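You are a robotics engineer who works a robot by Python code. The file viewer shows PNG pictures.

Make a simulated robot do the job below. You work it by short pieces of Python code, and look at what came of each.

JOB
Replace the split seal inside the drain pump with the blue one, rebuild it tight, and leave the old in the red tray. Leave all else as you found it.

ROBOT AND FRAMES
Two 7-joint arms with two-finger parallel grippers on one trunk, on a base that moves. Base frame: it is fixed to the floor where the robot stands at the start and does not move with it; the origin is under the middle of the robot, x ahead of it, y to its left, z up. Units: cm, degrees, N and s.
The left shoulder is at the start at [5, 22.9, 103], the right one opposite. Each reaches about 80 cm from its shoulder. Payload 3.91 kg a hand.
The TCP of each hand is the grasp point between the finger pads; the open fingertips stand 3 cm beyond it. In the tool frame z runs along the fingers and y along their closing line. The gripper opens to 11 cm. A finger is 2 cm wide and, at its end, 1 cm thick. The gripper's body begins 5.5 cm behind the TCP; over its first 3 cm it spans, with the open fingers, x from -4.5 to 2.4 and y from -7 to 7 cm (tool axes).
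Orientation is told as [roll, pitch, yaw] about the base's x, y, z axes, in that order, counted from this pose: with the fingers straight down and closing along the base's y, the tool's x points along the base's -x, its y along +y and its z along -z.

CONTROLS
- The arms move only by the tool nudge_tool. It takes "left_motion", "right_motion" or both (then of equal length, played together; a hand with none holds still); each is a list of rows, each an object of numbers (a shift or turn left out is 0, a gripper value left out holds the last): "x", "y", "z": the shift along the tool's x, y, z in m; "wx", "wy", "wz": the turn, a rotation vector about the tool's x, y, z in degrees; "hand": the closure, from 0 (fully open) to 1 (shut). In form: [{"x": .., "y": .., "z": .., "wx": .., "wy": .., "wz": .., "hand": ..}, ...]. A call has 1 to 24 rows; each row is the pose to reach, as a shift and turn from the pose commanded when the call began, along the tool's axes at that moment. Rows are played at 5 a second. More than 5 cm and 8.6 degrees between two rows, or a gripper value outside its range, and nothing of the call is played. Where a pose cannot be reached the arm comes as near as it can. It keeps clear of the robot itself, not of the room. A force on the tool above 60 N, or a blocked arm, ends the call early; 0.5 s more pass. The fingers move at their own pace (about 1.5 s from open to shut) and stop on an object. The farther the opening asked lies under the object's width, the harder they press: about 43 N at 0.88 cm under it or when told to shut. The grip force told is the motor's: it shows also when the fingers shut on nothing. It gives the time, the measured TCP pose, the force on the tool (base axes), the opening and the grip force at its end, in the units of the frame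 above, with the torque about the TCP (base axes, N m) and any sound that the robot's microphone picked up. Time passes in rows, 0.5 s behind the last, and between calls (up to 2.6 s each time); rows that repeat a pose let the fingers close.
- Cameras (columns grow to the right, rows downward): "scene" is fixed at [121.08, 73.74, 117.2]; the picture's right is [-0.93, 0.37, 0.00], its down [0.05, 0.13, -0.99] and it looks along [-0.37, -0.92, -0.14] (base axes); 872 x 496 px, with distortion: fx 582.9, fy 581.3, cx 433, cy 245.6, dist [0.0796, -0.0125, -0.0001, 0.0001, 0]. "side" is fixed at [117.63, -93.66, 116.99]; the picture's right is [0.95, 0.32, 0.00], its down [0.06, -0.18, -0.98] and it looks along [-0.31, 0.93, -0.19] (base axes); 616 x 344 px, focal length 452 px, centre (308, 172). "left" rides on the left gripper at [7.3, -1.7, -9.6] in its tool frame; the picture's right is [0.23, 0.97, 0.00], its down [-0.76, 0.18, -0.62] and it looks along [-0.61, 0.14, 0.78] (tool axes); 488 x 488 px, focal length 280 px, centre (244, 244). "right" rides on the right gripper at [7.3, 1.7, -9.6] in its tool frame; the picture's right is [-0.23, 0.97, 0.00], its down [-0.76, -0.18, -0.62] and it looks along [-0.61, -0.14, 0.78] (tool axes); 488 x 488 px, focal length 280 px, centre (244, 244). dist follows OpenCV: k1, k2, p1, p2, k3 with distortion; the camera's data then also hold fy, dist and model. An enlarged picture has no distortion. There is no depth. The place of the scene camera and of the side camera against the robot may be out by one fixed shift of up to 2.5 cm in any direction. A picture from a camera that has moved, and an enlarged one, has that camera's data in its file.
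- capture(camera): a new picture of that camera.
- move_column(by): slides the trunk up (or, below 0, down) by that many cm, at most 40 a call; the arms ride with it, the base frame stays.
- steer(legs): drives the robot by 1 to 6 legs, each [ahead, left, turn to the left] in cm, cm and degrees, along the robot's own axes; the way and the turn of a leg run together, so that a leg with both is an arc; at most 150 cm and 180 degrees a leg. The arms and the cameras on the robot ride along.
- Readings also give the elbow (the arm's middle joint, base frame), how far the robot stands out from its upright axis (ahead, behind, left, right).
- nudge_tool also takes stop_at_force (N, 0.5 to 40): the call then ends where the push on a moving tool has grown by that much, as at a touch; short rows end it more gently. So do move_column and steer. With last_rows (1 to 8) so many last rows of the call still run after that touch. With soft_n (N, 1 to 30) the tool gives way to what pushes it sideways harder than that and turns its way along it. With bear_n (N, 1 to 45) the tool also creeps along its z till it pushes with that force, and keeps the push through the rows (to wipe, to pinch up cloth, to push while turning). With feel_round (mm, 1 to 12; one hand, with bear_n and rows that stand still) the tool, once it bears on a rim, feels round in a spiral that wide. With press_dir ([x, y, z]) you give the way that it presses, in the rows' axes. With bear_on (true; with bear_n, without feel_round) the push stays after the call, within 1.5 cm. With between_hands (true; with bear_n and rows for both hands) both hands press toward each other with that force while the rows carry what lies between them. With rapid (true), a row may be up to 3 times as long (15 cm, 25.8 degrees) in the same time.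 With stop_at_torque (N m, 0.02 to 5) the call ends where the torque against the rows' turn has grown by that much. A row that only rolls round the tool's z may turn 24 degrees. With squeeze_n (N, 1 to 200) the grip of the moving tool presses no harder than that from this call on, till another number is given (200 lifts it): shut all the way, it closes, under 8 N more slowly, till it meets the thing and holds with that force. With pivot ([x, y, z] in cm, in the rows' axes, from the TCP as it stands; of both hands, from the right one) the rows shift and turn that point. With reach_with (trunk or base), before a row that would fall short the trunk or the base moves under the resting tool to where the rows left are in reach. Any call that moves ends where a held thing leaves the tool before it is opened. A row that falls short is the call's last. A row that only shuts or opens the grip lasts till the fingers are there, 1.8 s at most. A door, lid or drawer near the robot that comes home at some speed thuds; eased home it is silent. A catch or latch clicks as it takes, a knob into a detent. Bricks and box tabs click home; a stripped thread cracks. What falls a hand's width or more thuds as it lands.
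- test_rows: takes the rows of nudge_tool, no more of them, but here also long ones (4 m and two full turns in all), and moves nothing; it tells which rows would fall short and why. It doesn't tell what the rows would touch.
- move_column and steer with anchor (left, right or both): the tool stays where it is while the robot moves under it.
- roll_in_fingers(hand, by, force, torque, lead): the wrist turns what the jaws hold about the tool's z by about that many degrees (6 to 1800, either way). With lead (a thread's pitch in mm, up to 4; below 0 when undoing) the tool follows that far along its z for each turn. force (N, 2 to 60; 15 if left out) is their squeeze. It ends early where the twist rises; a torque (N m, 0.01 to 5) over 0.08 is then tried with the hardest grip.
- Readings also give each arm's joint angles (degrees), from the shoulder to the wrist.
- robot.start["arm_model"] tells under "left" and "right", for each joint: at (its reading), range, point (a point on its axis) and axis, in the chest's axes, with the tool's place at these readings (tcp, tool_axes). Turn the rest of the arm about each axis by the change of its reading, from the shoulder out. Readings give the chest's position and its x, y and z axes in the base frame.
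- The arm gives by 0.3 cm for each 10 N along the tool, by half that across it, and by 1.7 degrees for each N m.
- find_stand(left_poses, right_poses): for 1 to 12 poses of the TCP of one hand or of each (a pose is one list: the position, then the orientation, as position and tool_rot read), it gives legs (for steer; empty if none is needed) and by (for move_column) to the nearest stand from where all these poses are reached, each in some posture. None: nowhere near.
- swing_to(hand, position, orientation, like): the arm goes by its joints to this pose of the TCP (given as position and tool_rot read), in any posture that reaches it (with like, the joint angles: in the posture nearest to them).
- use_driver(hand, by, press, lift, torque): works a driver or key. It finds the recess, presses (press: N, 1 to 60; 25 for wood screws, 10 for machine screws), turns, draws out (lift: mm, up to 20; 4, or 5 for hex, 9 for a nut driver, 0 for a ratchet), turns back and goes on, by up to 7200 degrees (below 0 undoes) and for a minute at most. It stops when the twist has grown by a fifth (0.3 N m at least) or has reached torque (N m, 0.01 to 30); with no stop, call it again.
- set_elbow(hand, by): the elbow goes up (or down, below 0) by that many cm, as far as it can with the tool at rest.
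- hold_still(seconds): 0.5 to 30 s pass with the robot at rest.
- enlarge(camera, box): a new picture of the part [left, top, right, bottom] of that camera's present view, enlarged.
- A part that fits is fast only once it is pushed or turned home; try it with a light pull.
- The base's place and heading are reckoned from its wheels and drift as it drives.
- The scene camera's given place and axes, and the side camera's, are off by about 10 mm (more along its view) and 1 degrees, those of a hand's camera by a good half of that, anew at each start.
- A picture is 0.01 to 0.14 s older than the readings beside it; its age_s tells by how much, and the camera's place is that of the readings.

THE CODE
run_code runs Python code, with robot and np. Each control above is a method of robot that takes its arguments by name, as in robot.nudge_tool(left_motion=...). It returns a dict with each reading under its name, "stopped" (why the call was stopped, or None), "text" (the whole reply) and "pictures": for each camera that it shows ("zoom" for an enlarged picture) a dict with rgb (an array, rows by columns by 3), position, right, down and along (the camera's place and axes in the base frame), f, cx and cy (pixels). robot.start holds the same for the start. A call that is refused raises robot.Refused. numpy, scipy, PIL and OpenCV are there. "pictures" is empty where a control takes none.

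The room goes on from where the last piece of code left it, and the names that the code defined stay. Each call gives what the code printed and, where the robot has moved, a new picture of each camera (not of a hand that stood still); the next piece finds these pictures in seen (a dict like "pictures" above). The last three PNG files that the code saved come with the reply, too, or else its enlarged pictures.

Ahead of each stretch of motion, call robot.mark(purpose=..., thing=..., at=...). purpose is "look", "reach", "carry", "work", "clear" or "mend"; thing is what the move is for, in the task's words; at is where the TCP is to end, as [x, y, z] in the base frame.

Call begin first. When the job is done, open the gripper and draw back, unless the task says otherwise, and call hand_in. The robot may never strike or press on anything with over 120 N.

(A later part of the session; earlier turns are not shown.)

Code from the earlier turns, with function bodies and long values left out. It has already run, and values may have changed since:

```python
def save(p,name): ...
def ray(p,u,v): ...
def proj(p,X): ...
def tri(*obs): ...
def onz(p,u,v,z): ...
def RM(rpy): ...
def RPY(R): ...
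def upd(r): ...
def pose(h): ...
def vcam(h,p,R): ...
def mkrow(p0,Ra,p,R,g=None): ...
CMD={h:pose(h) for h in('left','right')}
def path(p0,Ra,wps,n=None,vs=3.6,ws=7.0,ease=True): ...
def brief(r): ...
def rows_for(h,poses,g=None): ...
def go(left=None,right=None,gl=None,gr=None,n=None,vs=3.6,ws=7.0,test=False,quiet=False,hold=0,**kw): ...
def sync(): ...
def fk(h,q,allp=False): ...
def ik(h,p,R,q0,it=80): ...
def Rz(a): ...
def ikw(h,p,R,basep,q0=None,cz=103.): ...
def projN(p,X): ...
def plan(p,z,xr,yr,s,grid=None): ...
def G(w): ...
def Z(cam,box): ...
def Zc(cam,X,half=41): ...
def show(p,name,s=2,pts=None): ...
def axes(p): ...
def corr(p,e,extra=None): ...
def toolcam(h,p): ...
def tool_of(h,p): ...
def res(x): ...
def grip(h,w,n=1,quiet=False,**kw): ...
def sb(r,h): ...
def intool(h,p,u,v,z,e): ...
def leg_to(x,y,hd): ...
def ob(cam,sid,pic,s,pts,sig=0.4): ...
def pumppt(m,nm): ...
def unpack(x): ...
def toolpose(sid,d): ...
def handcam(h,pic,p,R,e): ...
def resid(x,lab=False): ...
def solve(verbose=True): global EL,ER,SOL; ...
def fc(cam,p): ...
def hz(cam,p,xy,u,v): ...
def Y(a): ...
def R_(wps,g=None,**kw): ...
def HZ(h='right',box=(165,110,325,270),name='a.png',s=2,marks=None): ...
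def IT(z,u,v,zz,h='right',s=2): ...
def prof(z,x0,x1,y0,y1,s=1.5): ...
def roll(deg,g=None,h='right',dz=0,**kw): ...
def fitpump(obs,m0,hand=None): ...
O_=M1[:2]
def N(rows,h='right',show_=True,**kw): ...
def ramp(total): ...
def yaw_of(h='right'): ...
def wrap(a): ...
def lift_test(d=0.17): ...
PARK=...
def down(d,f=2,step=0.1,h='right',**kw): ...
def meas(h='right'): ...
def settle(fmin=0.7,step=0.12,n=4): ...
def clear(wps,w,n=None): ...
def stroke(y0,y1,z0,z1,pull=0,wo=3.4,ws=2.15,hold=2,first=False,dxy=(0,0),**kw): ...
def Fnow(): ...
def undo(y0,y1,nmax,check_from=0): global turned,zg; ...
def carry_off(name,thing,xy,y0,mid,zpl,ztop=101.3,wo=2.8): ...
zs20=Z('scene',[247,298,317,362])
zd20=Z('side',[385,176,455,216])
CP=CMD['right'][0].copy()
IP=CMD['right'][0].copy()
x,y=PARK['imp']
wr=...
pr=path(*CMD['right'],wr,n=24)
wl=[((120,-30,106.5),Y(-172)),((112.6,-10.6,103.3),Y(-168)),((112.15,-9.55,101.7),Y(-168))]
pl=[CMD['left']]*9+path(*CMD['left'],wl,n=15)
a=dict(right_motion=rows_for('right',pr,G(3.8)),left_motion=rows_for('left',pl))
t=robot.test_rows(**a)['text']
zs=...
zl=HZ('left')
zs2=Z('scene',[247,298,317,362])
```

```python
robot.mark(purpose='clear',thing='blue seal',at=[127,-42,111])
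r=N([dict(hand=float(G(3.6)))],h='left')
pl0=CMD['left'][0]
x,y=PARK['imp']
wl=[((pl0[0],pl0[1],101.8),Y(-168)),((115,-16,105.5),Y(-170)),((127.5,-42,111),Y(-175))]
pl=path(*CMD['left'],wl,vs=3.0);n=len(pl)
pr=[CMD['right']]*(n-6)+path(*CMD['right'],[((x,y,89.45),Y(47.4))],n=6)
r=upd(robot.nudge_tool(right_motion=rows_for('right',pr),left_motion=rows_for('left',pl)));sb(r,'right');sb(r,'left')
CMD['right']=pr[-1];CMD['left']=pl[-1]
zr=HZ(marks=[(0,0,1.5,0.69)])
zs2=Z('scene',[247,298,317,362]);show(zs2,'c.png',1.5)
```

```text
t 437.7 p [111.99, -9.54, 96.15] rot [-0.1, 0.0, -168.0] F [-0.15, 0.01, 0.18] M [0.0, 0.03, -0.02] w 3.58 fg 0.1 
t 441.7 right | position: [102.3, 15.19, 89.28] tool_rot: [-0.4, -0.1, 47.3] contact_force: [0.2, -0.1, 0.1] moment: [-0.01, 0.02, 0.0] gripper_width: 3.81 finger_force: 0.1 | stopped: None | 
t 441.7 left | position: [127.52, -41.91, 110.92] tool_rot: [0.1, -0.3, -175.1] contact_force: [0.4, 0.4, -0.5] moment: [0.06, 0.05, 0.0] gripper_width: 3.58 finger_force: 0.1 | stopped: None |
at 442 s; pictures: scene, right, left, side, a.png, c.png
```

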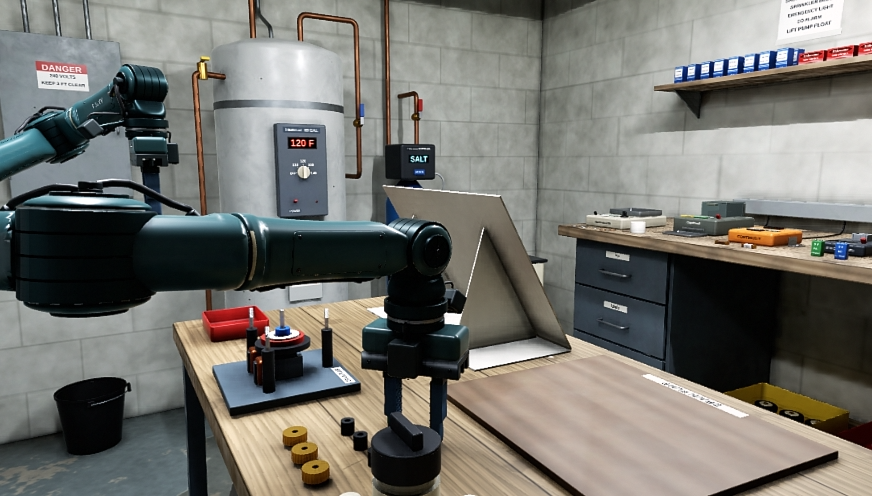

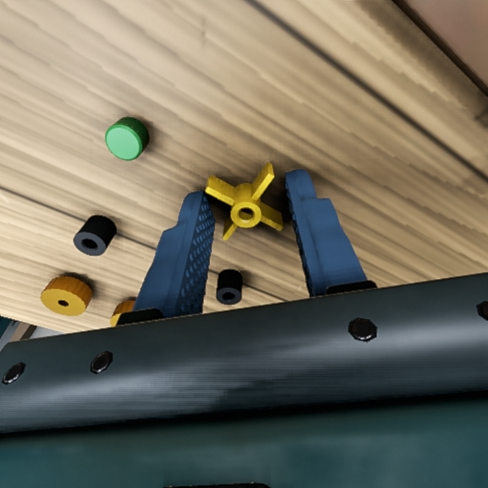

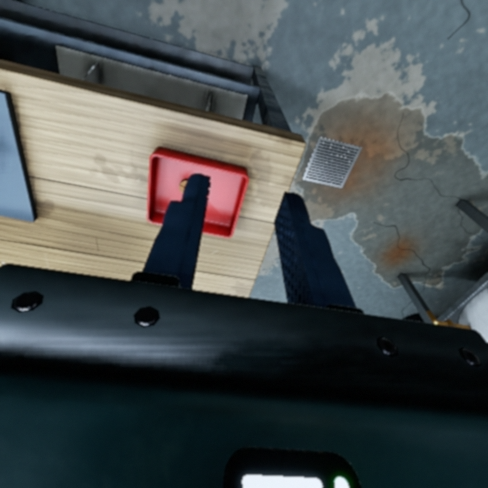

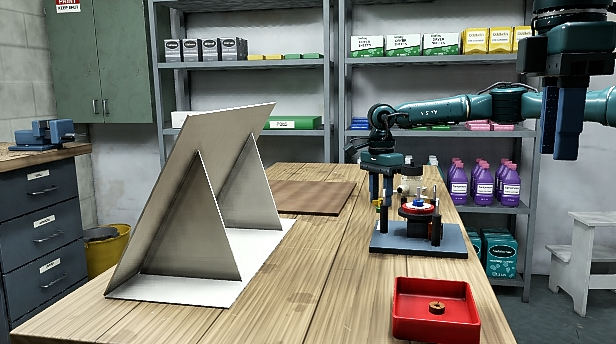

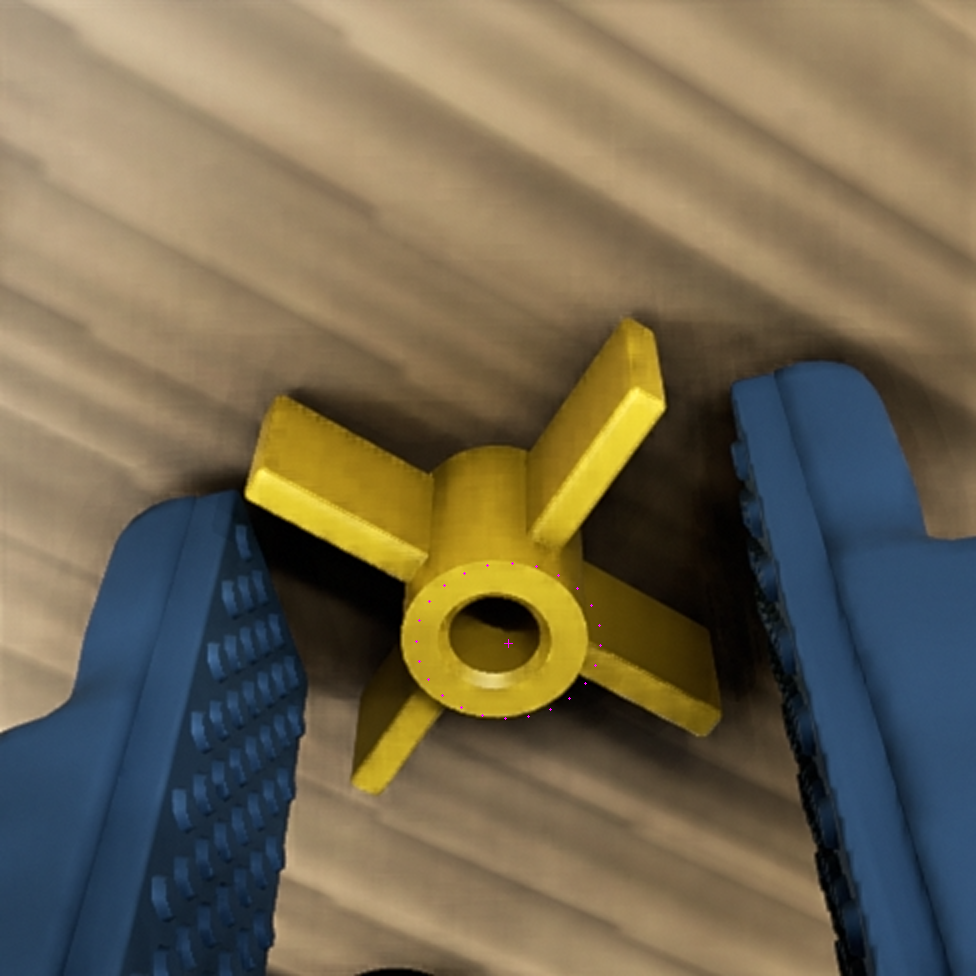

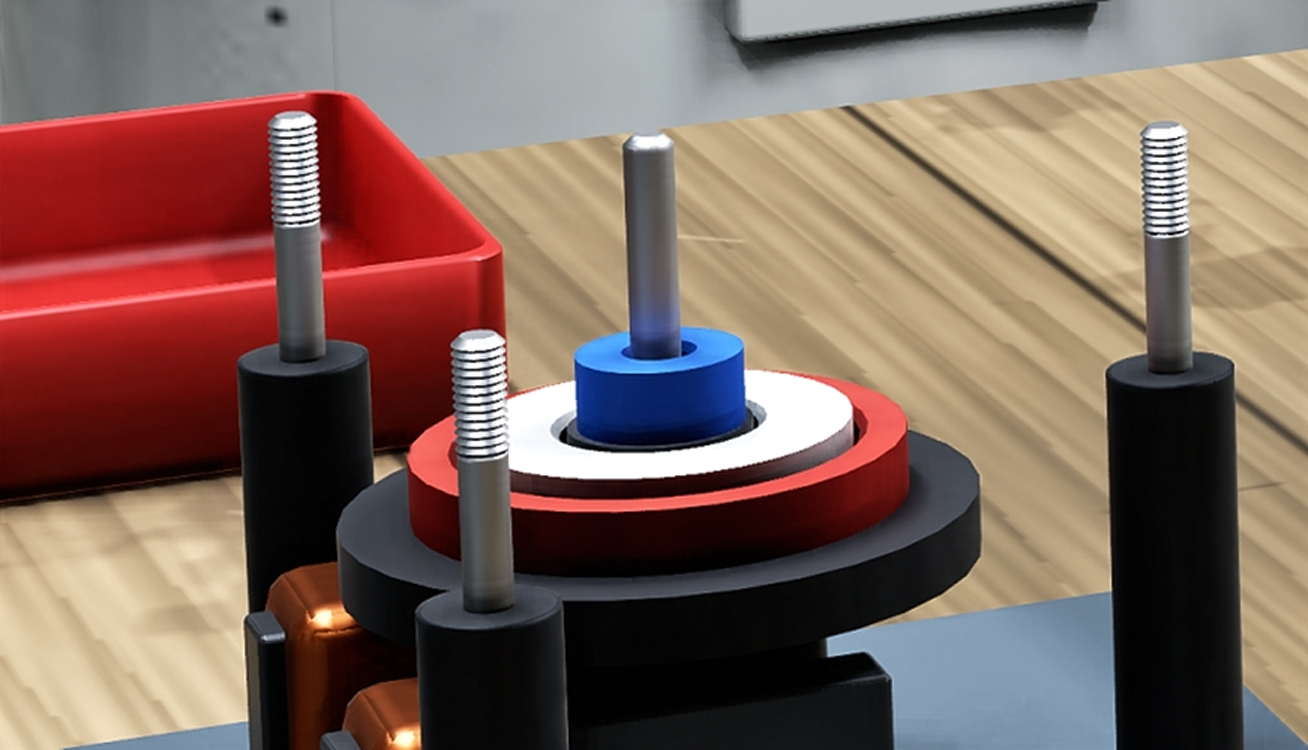

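```python
r=N([dict(y=-0.0008,hand=float(G(3.1))),dict(y=-0.0008,hand=float(G(3.1))),dict(y=-0.0008,hand=float(G(1.7)))],squeeze_n=14)
robot.mark(purpose='carry',thing='impeller',at=[*IP])
p=CMD['right'][0];OC=np.array([112.06,-9.6])
r=R_([(p[0],p[1],93,47.4),(106.5,3,101,47.4),(OC[0]-0.4,OC[1]+0.9,102.4,47.4),(*OC,101.1,47.4)],vs=2.6)
zr=HZ(marks=[(0,0,1.5,0.69),(0,0,6.9,1.0)])
zs=Z('side',[385,166,455,206]);show(zs,'b.png',2)
zs2=Z('scene',[247,280,317,344]);show(zs2,'c.png',1.5)
```

```text
t 443.7 p [102.31, 15.02, 89.39] rot [-0.4, -0.1, 47.3] F [-0.09, 0.21, 0.14] M [-0.02, 0.03, 0.03] w 2.33 fg 12.0 
t 447.4 right | position: [112.13, -9.67, 101.05] tool_rot: [-0.2, -0.1, 47.3] contact_force: [-0.3, 0.3, -0.2] moment: [0.01, 0.0, 0.01] gripper_width: 2.34 finger_force: 12.3 | stopped: None |
at 447 s; pictures: scene, right, side, a.png, b.png, c.png
```

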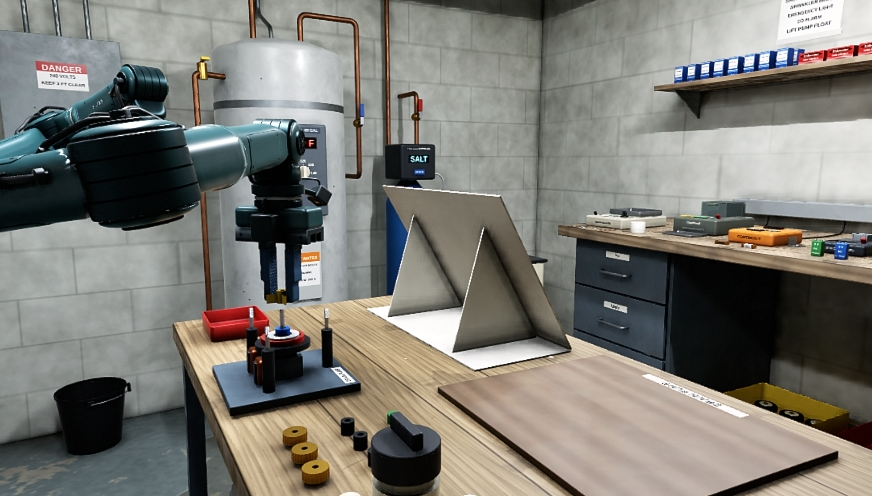

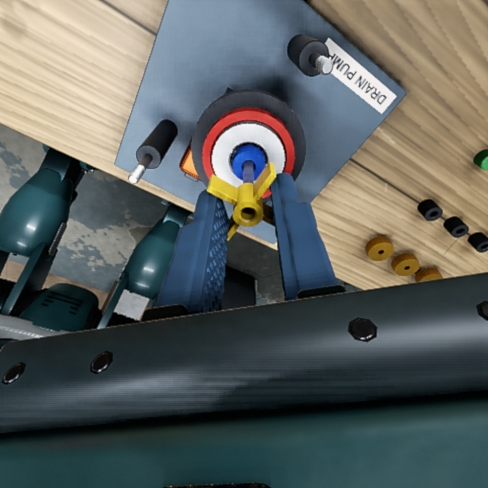

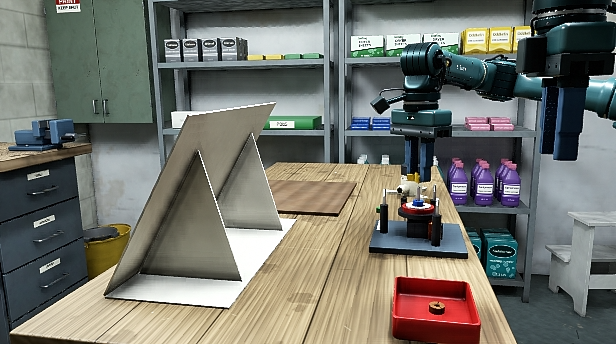

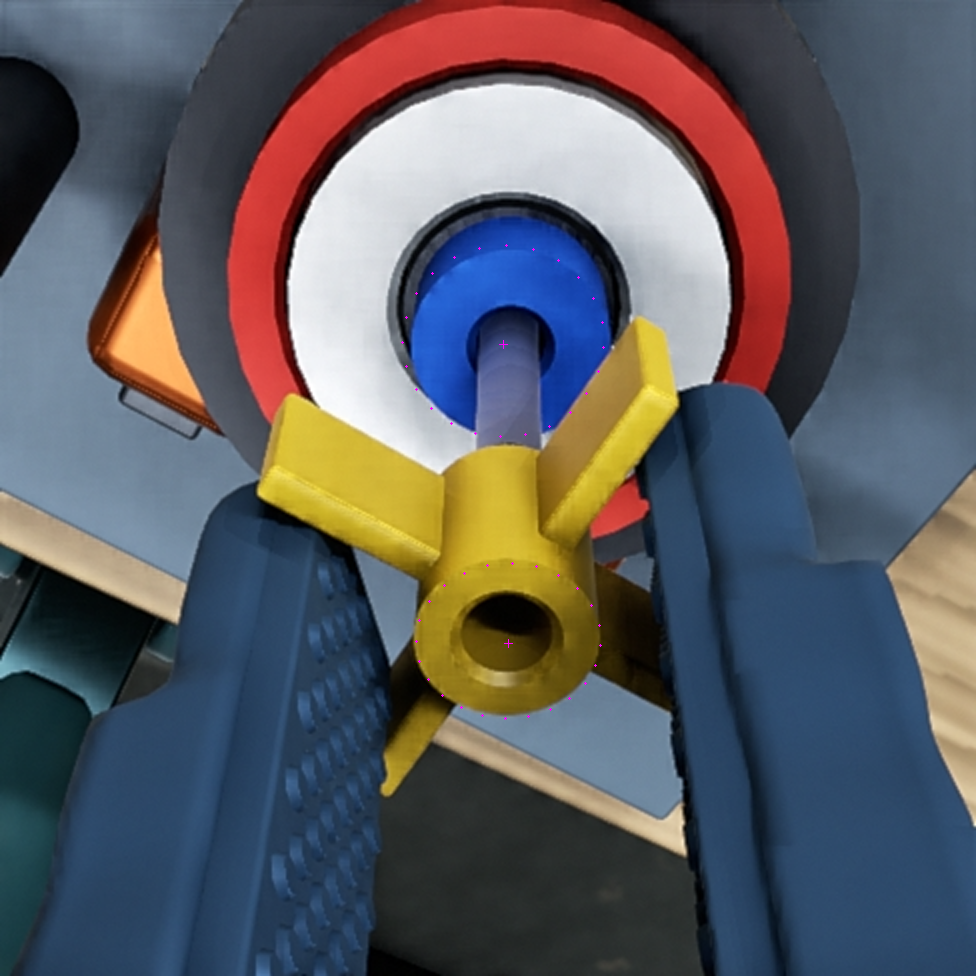

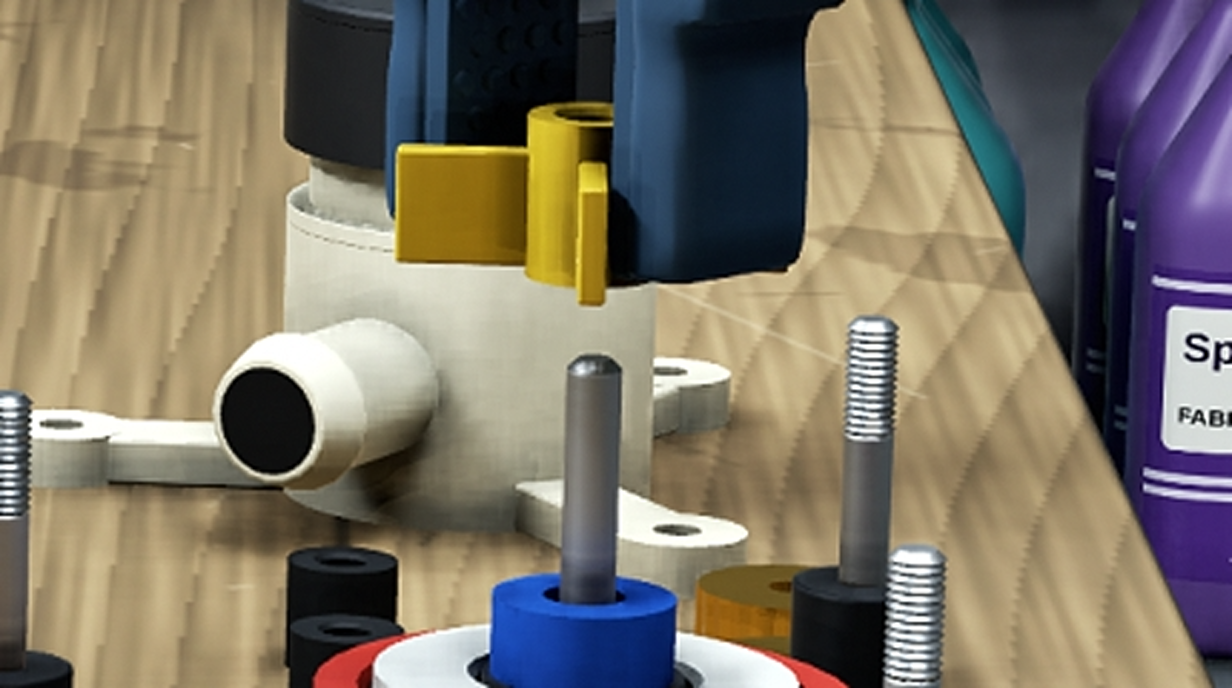

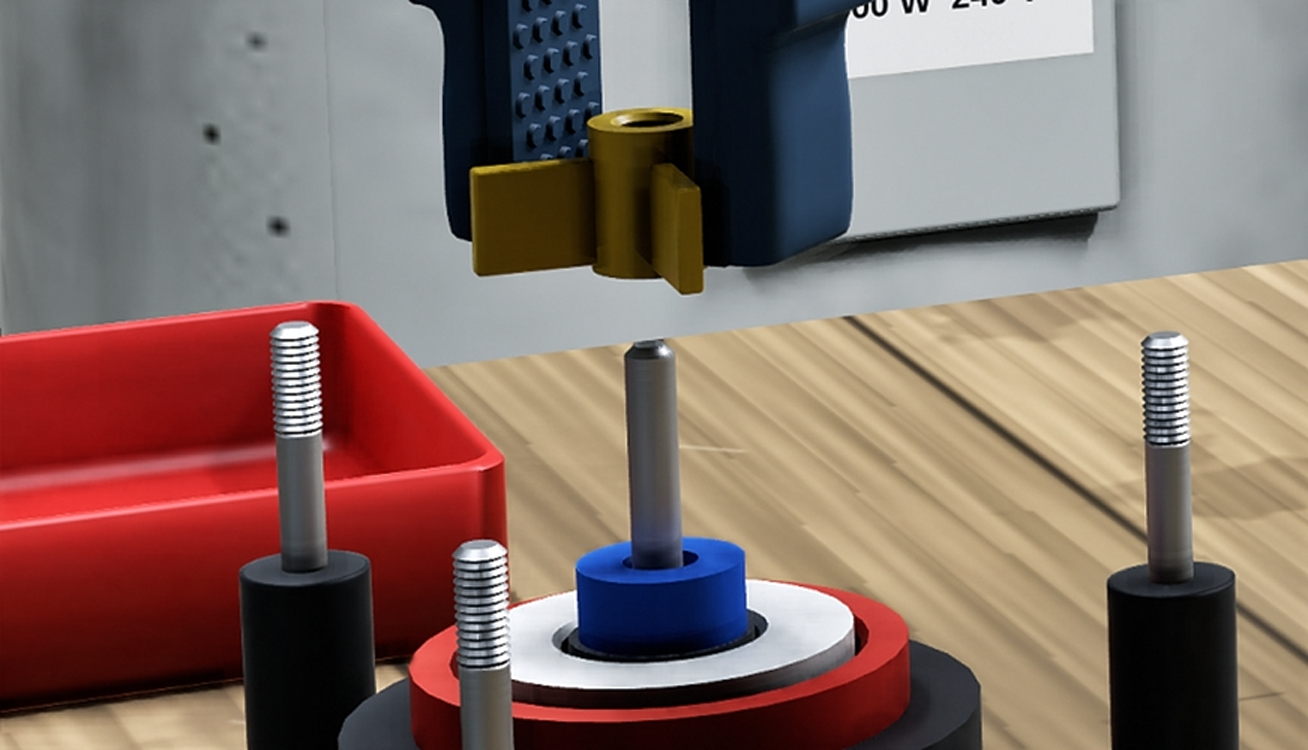

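```python
ds=(0.35,0.7,0.95,1.2,1.5,1.9,2.3,2.7,3.05,3.3,3.5,3.62,3.7,3.7,3.7)
r=N([dict(z=d/100,y=0.0003*min(1,d/0.7)) for d in ds],stop_at_force=8)
zs=Z('side',[385,176,455,216]);show(zs,'b.png',2)
print(CMD['right'][0])
ok=r['stopped'] is None and r['right_mean force'][2]>0.7
if ok:
    OC=CMD['right'][0][:2].copy()
    robot.mark(purpose='clear',thing='impeller',at=[*OC,101])
    r=N([dict(hand=float(G(3.8)))],squeeze_n=45)
    x,y=PARK['cap']
    robot.mark(purpose='reach',thing='green cap',at=[x,y,89.3])
    wp=[(*OC,101.2,47.4),(109.5,-4,102,47.4),(x+0.3,y-0.6,95,47),(x,y,92,47),(x,y,89.3,47)]
    n=len(path(*CMD['right'],[(np.array(q[:3],float),Y(q[3])) for q in wp],vs=2.6))
    r=R_(wp,g=[3.8]*5+[2.8]*(n-5),n=n)
    zr=HZ(marks=[(0,0,2.0,0.74)])
    zs2=Z('scene',[247,298,317,362]);show(zs2,'c.png',1.5)
```

```text
t 450.5 p [112.24, -9.47, 97.38] rot [-0.2, -0.1, 47.3] F [0.44, -0.35, 1.31] M [0.0, 0.02, 0.0] w 2.34 fg 12.1 
[112.04  -9.58  97.4 ]
t 451.1 p [112.24, -9.46, 97.37] rot [-0.2, -0.1, 47.3] F [0.15, -0.07, 0.62] M [0.0, 0.0, 0.02] w 3.83 fg 0.1 
t 454.6 right | position: [102.71, 8.97, 89.26] tool_rot: [0.0, 0.0, 46.9] contact_force: [0.5, -0.1, 0.4] moment: [-0.01, 0.0, 0.01] gripper_width: 2.8 finger_force: 0.0 | stopped: None |
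at 455 s; pictures: scene, right, side, b.png, a.png, c.png
```

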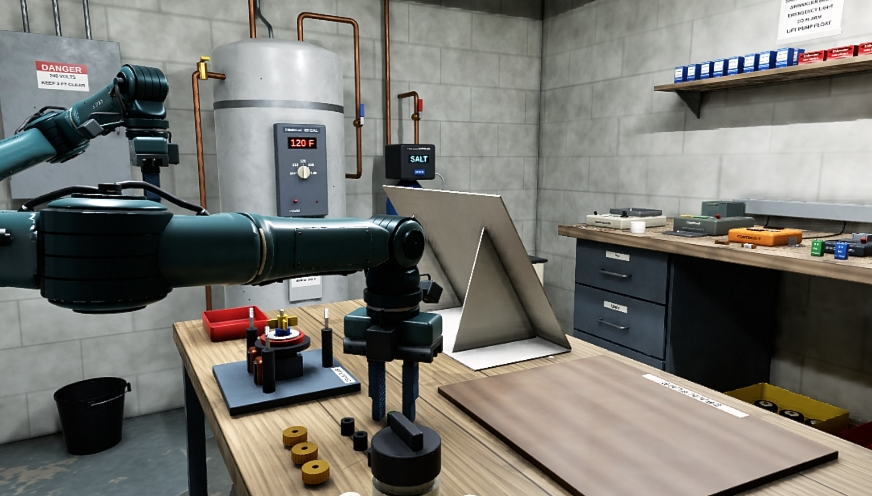

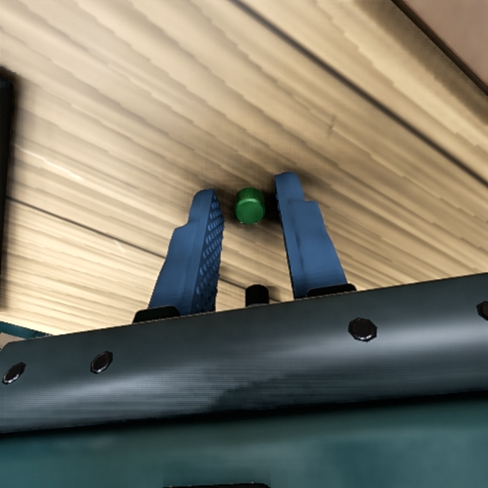

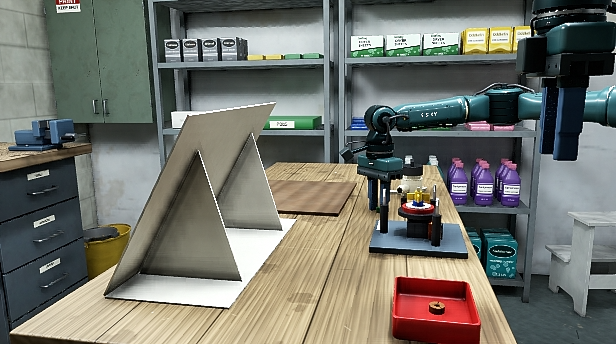

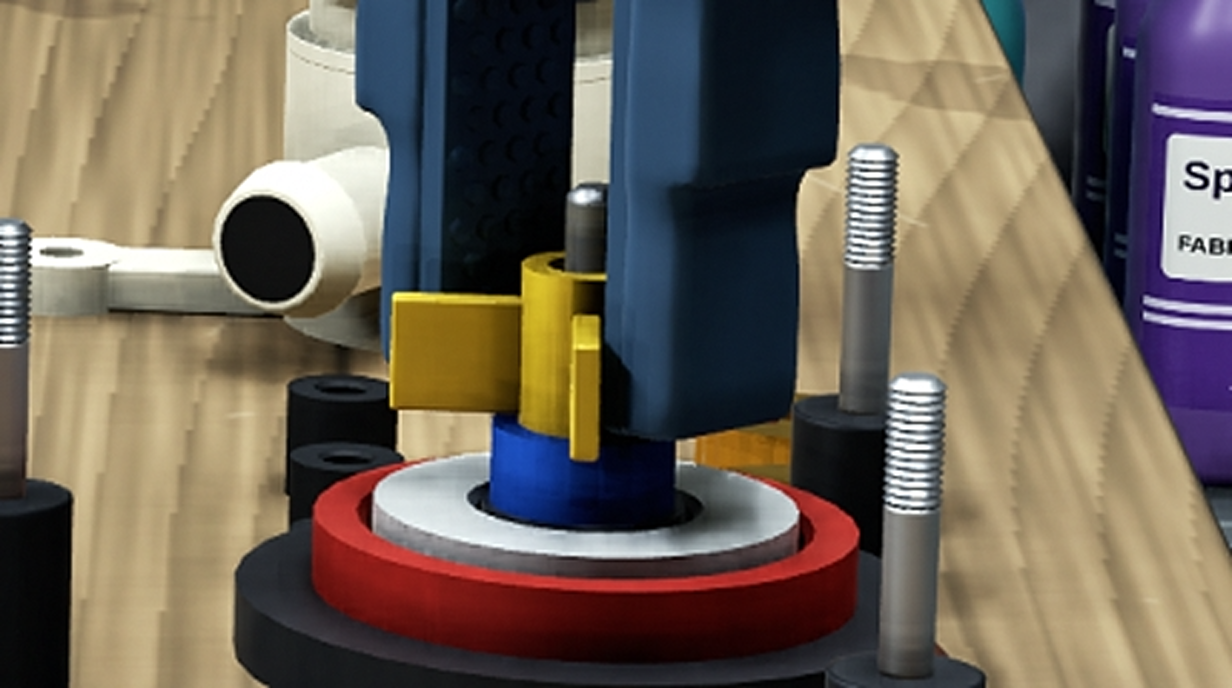

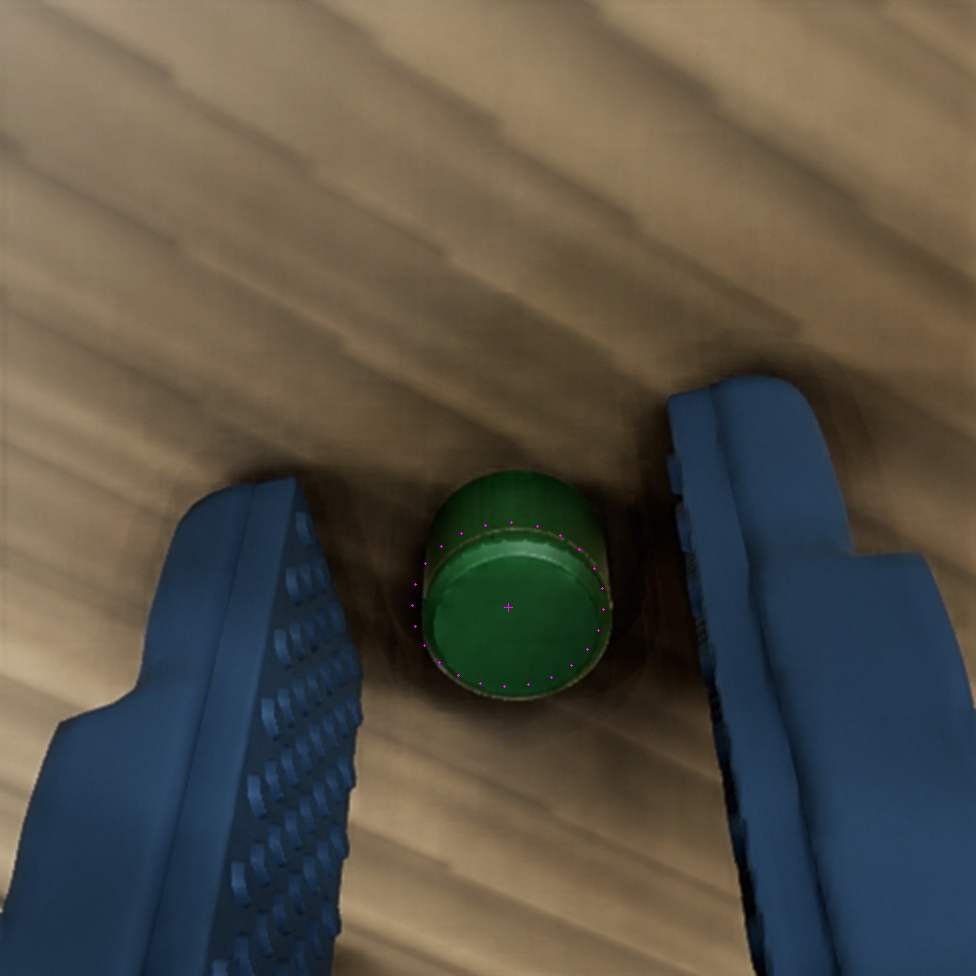

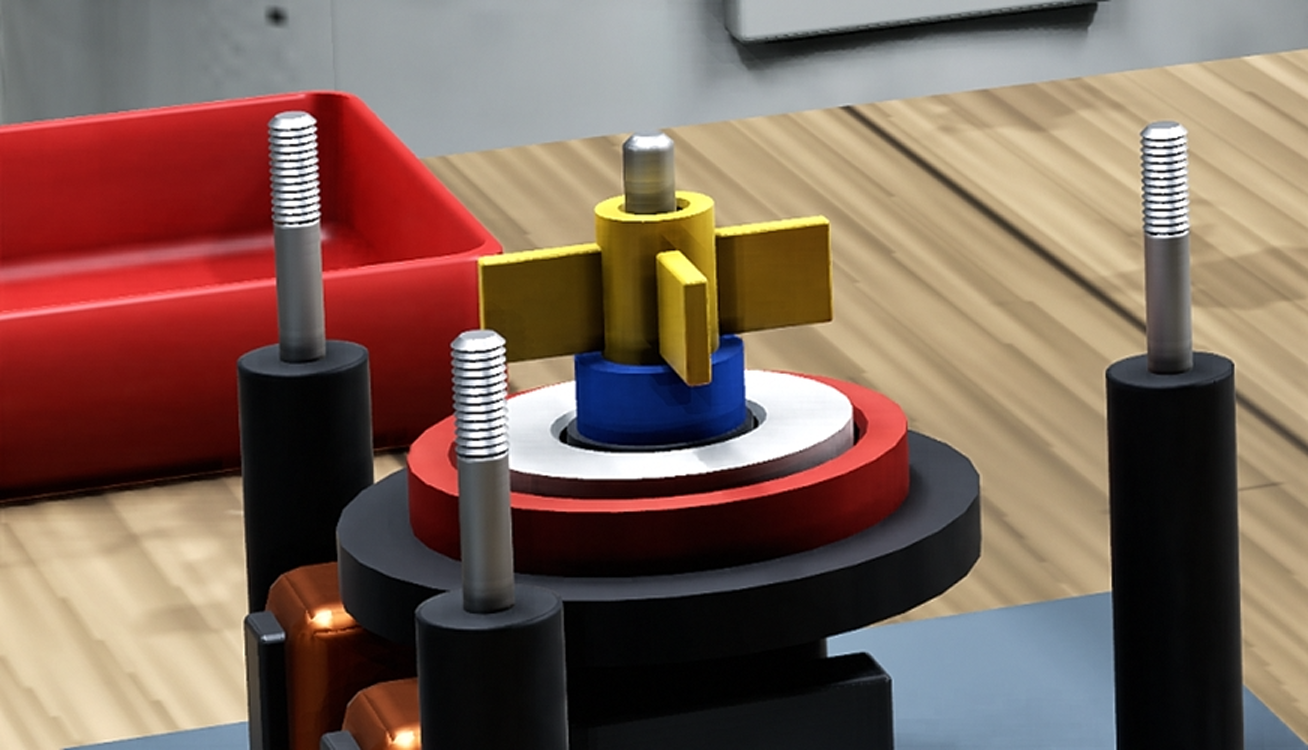

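```python
r=N([dict(x=-0.0013,y=0.0006,hand=float(G(2.2))),dict(x=-0.0013,y=0.0006,hand=float(G(2.2))),dict(x=-0.0013,y=0.0006,hand=float(G(0.6)))])
robot.mark(purpose='carry',thing='green cap',at=[*CP])
p=CMD['right'][0];OC=np.array([112.07,-9.61])
r=R_([(p[0],p[1],93,47),(106.5,1,101,47),(OC[0]-0.4,OC[1]+0.9,102.2,47),(*OC,100.9,47)],vs=2.6)
zr=HZ(marks=[(0,0,2.0,0.74),(0,0,4.85,0.69)])
zs=Z('side',[385,166,455,206]);show(zs,'b.png',2)
zs2=Z('scene',[247,280,317,344]);show(zs2,'c.png',1.5)
```

```text
t 455.4 p [102.54, 9.15, 89.22] rot [0.0, 0.2, 46.9] F [0.17, 0.3, -0.38] M [-0.02, -0.02, 0.0] w 1.4 fg 32.1 
t 458.6 right | position: [112.31, -9.66, 100.84] tool_rot: [0.0, 0.2, 46.9] contact_force: [1.5, 0.7, 0.3] moment: [-0.01, 0.0, 0.0] gripper_width: 1.4 finger_force: 32.5 | stopped: None |
at 459 s; pictures: scene, right, side, a.png, b.png, c.png
```

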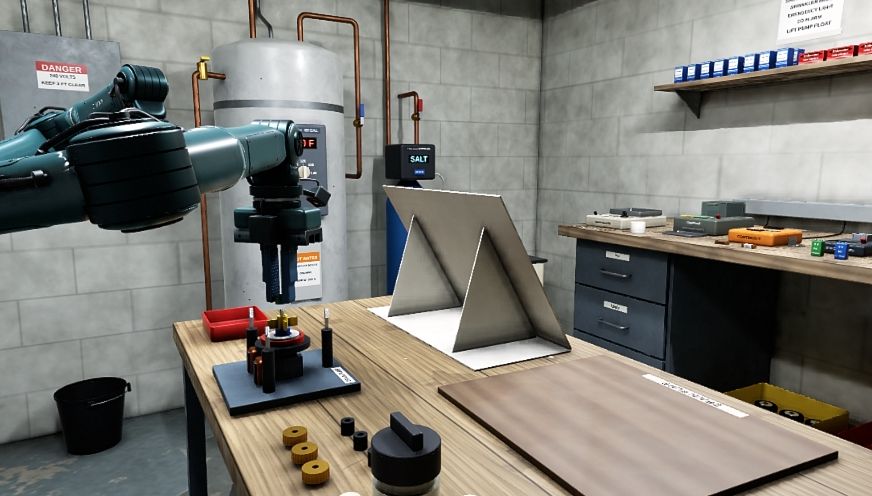

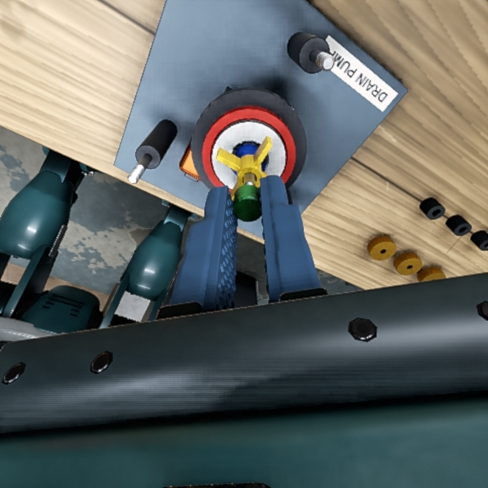

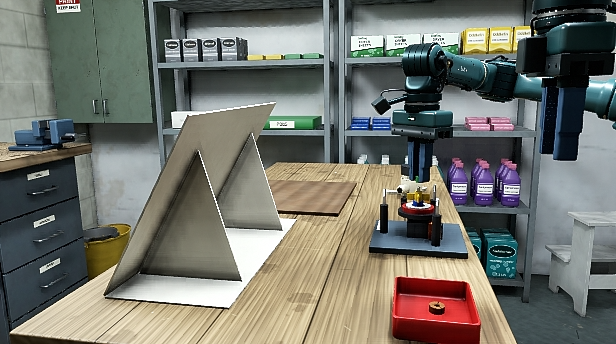

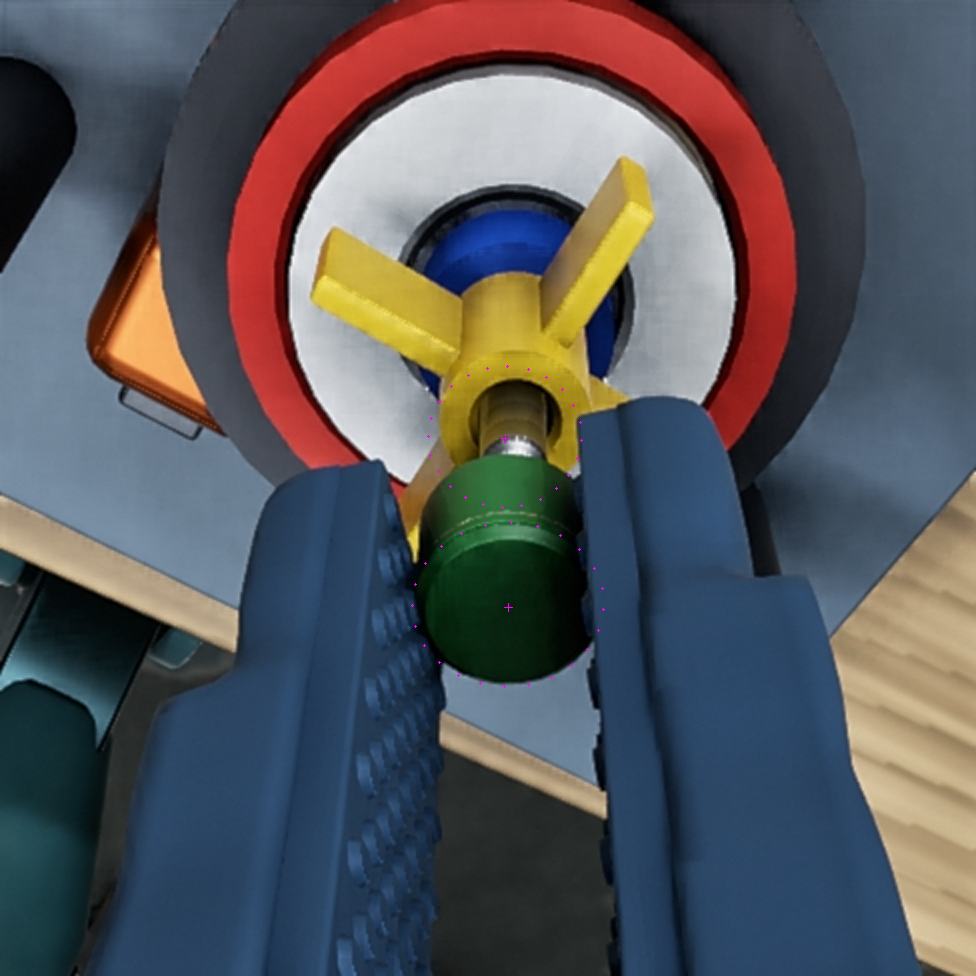

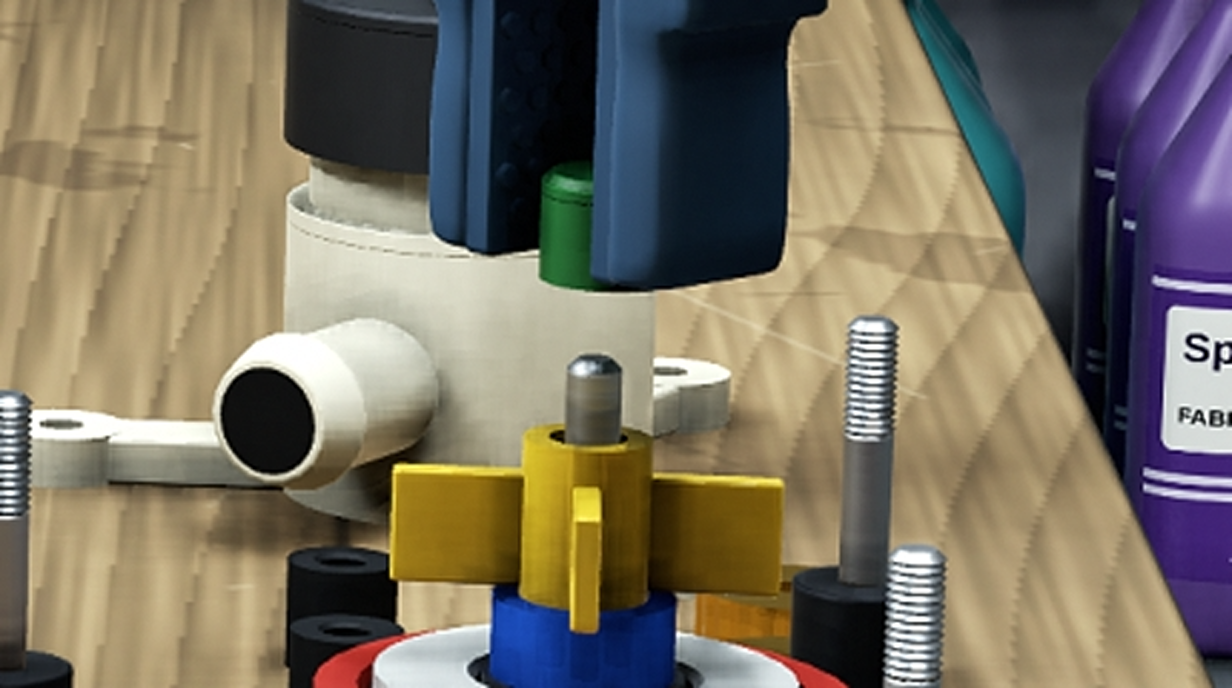

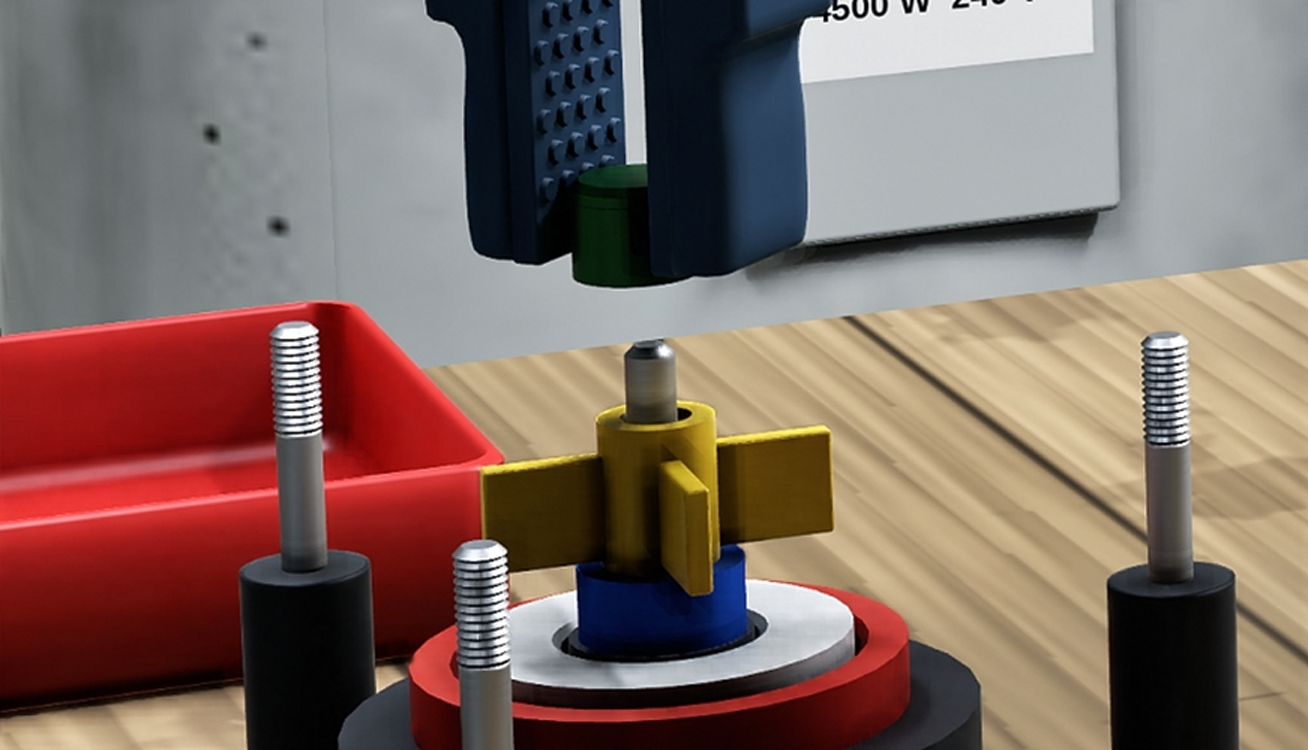

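```python
print(hz('side',zs,O_,540/2,275/2),hz('scene',zs2,O_,574/1.5,276/1.5))
robot.mark(purpose='work',thing='green cap',at=[*CP])
ds=(0.25,0.55,0.8,1.0,1.2,1.4,1.55,1.7,1.82,1.94,2.06,2.16,2.16,2.16)
r=N([dict(z=d/100,x=0.0008*min(1,d/0.55),y=0.0007*min(1,d/0.55)) for d in ds],stop_at_force=22)
zr=HZ(marks=[(0,0,2.0,0.74)])
zs=Z('side',[385,176,455,216]);show(zs,'b.png',2)
zs2=Z('scene',[247,298,317,362]);show(zs2,'c.png',1.5)
```

```text
(np.float64(97.81), np.float64(0.61)) (np.float64(97.84), np.float64(0.82))
t 461.7 p [112.07, -9.69, 99.08] rot [-0.1, 0.1, 46.9] F [2.42, -0.12, 9.31] M [0.02, -0.06, -0.03] w 1.4 fg 33.2  heard: snap
at 462 s; pictures: scene, right, side, a.png, b.png, c.png
```

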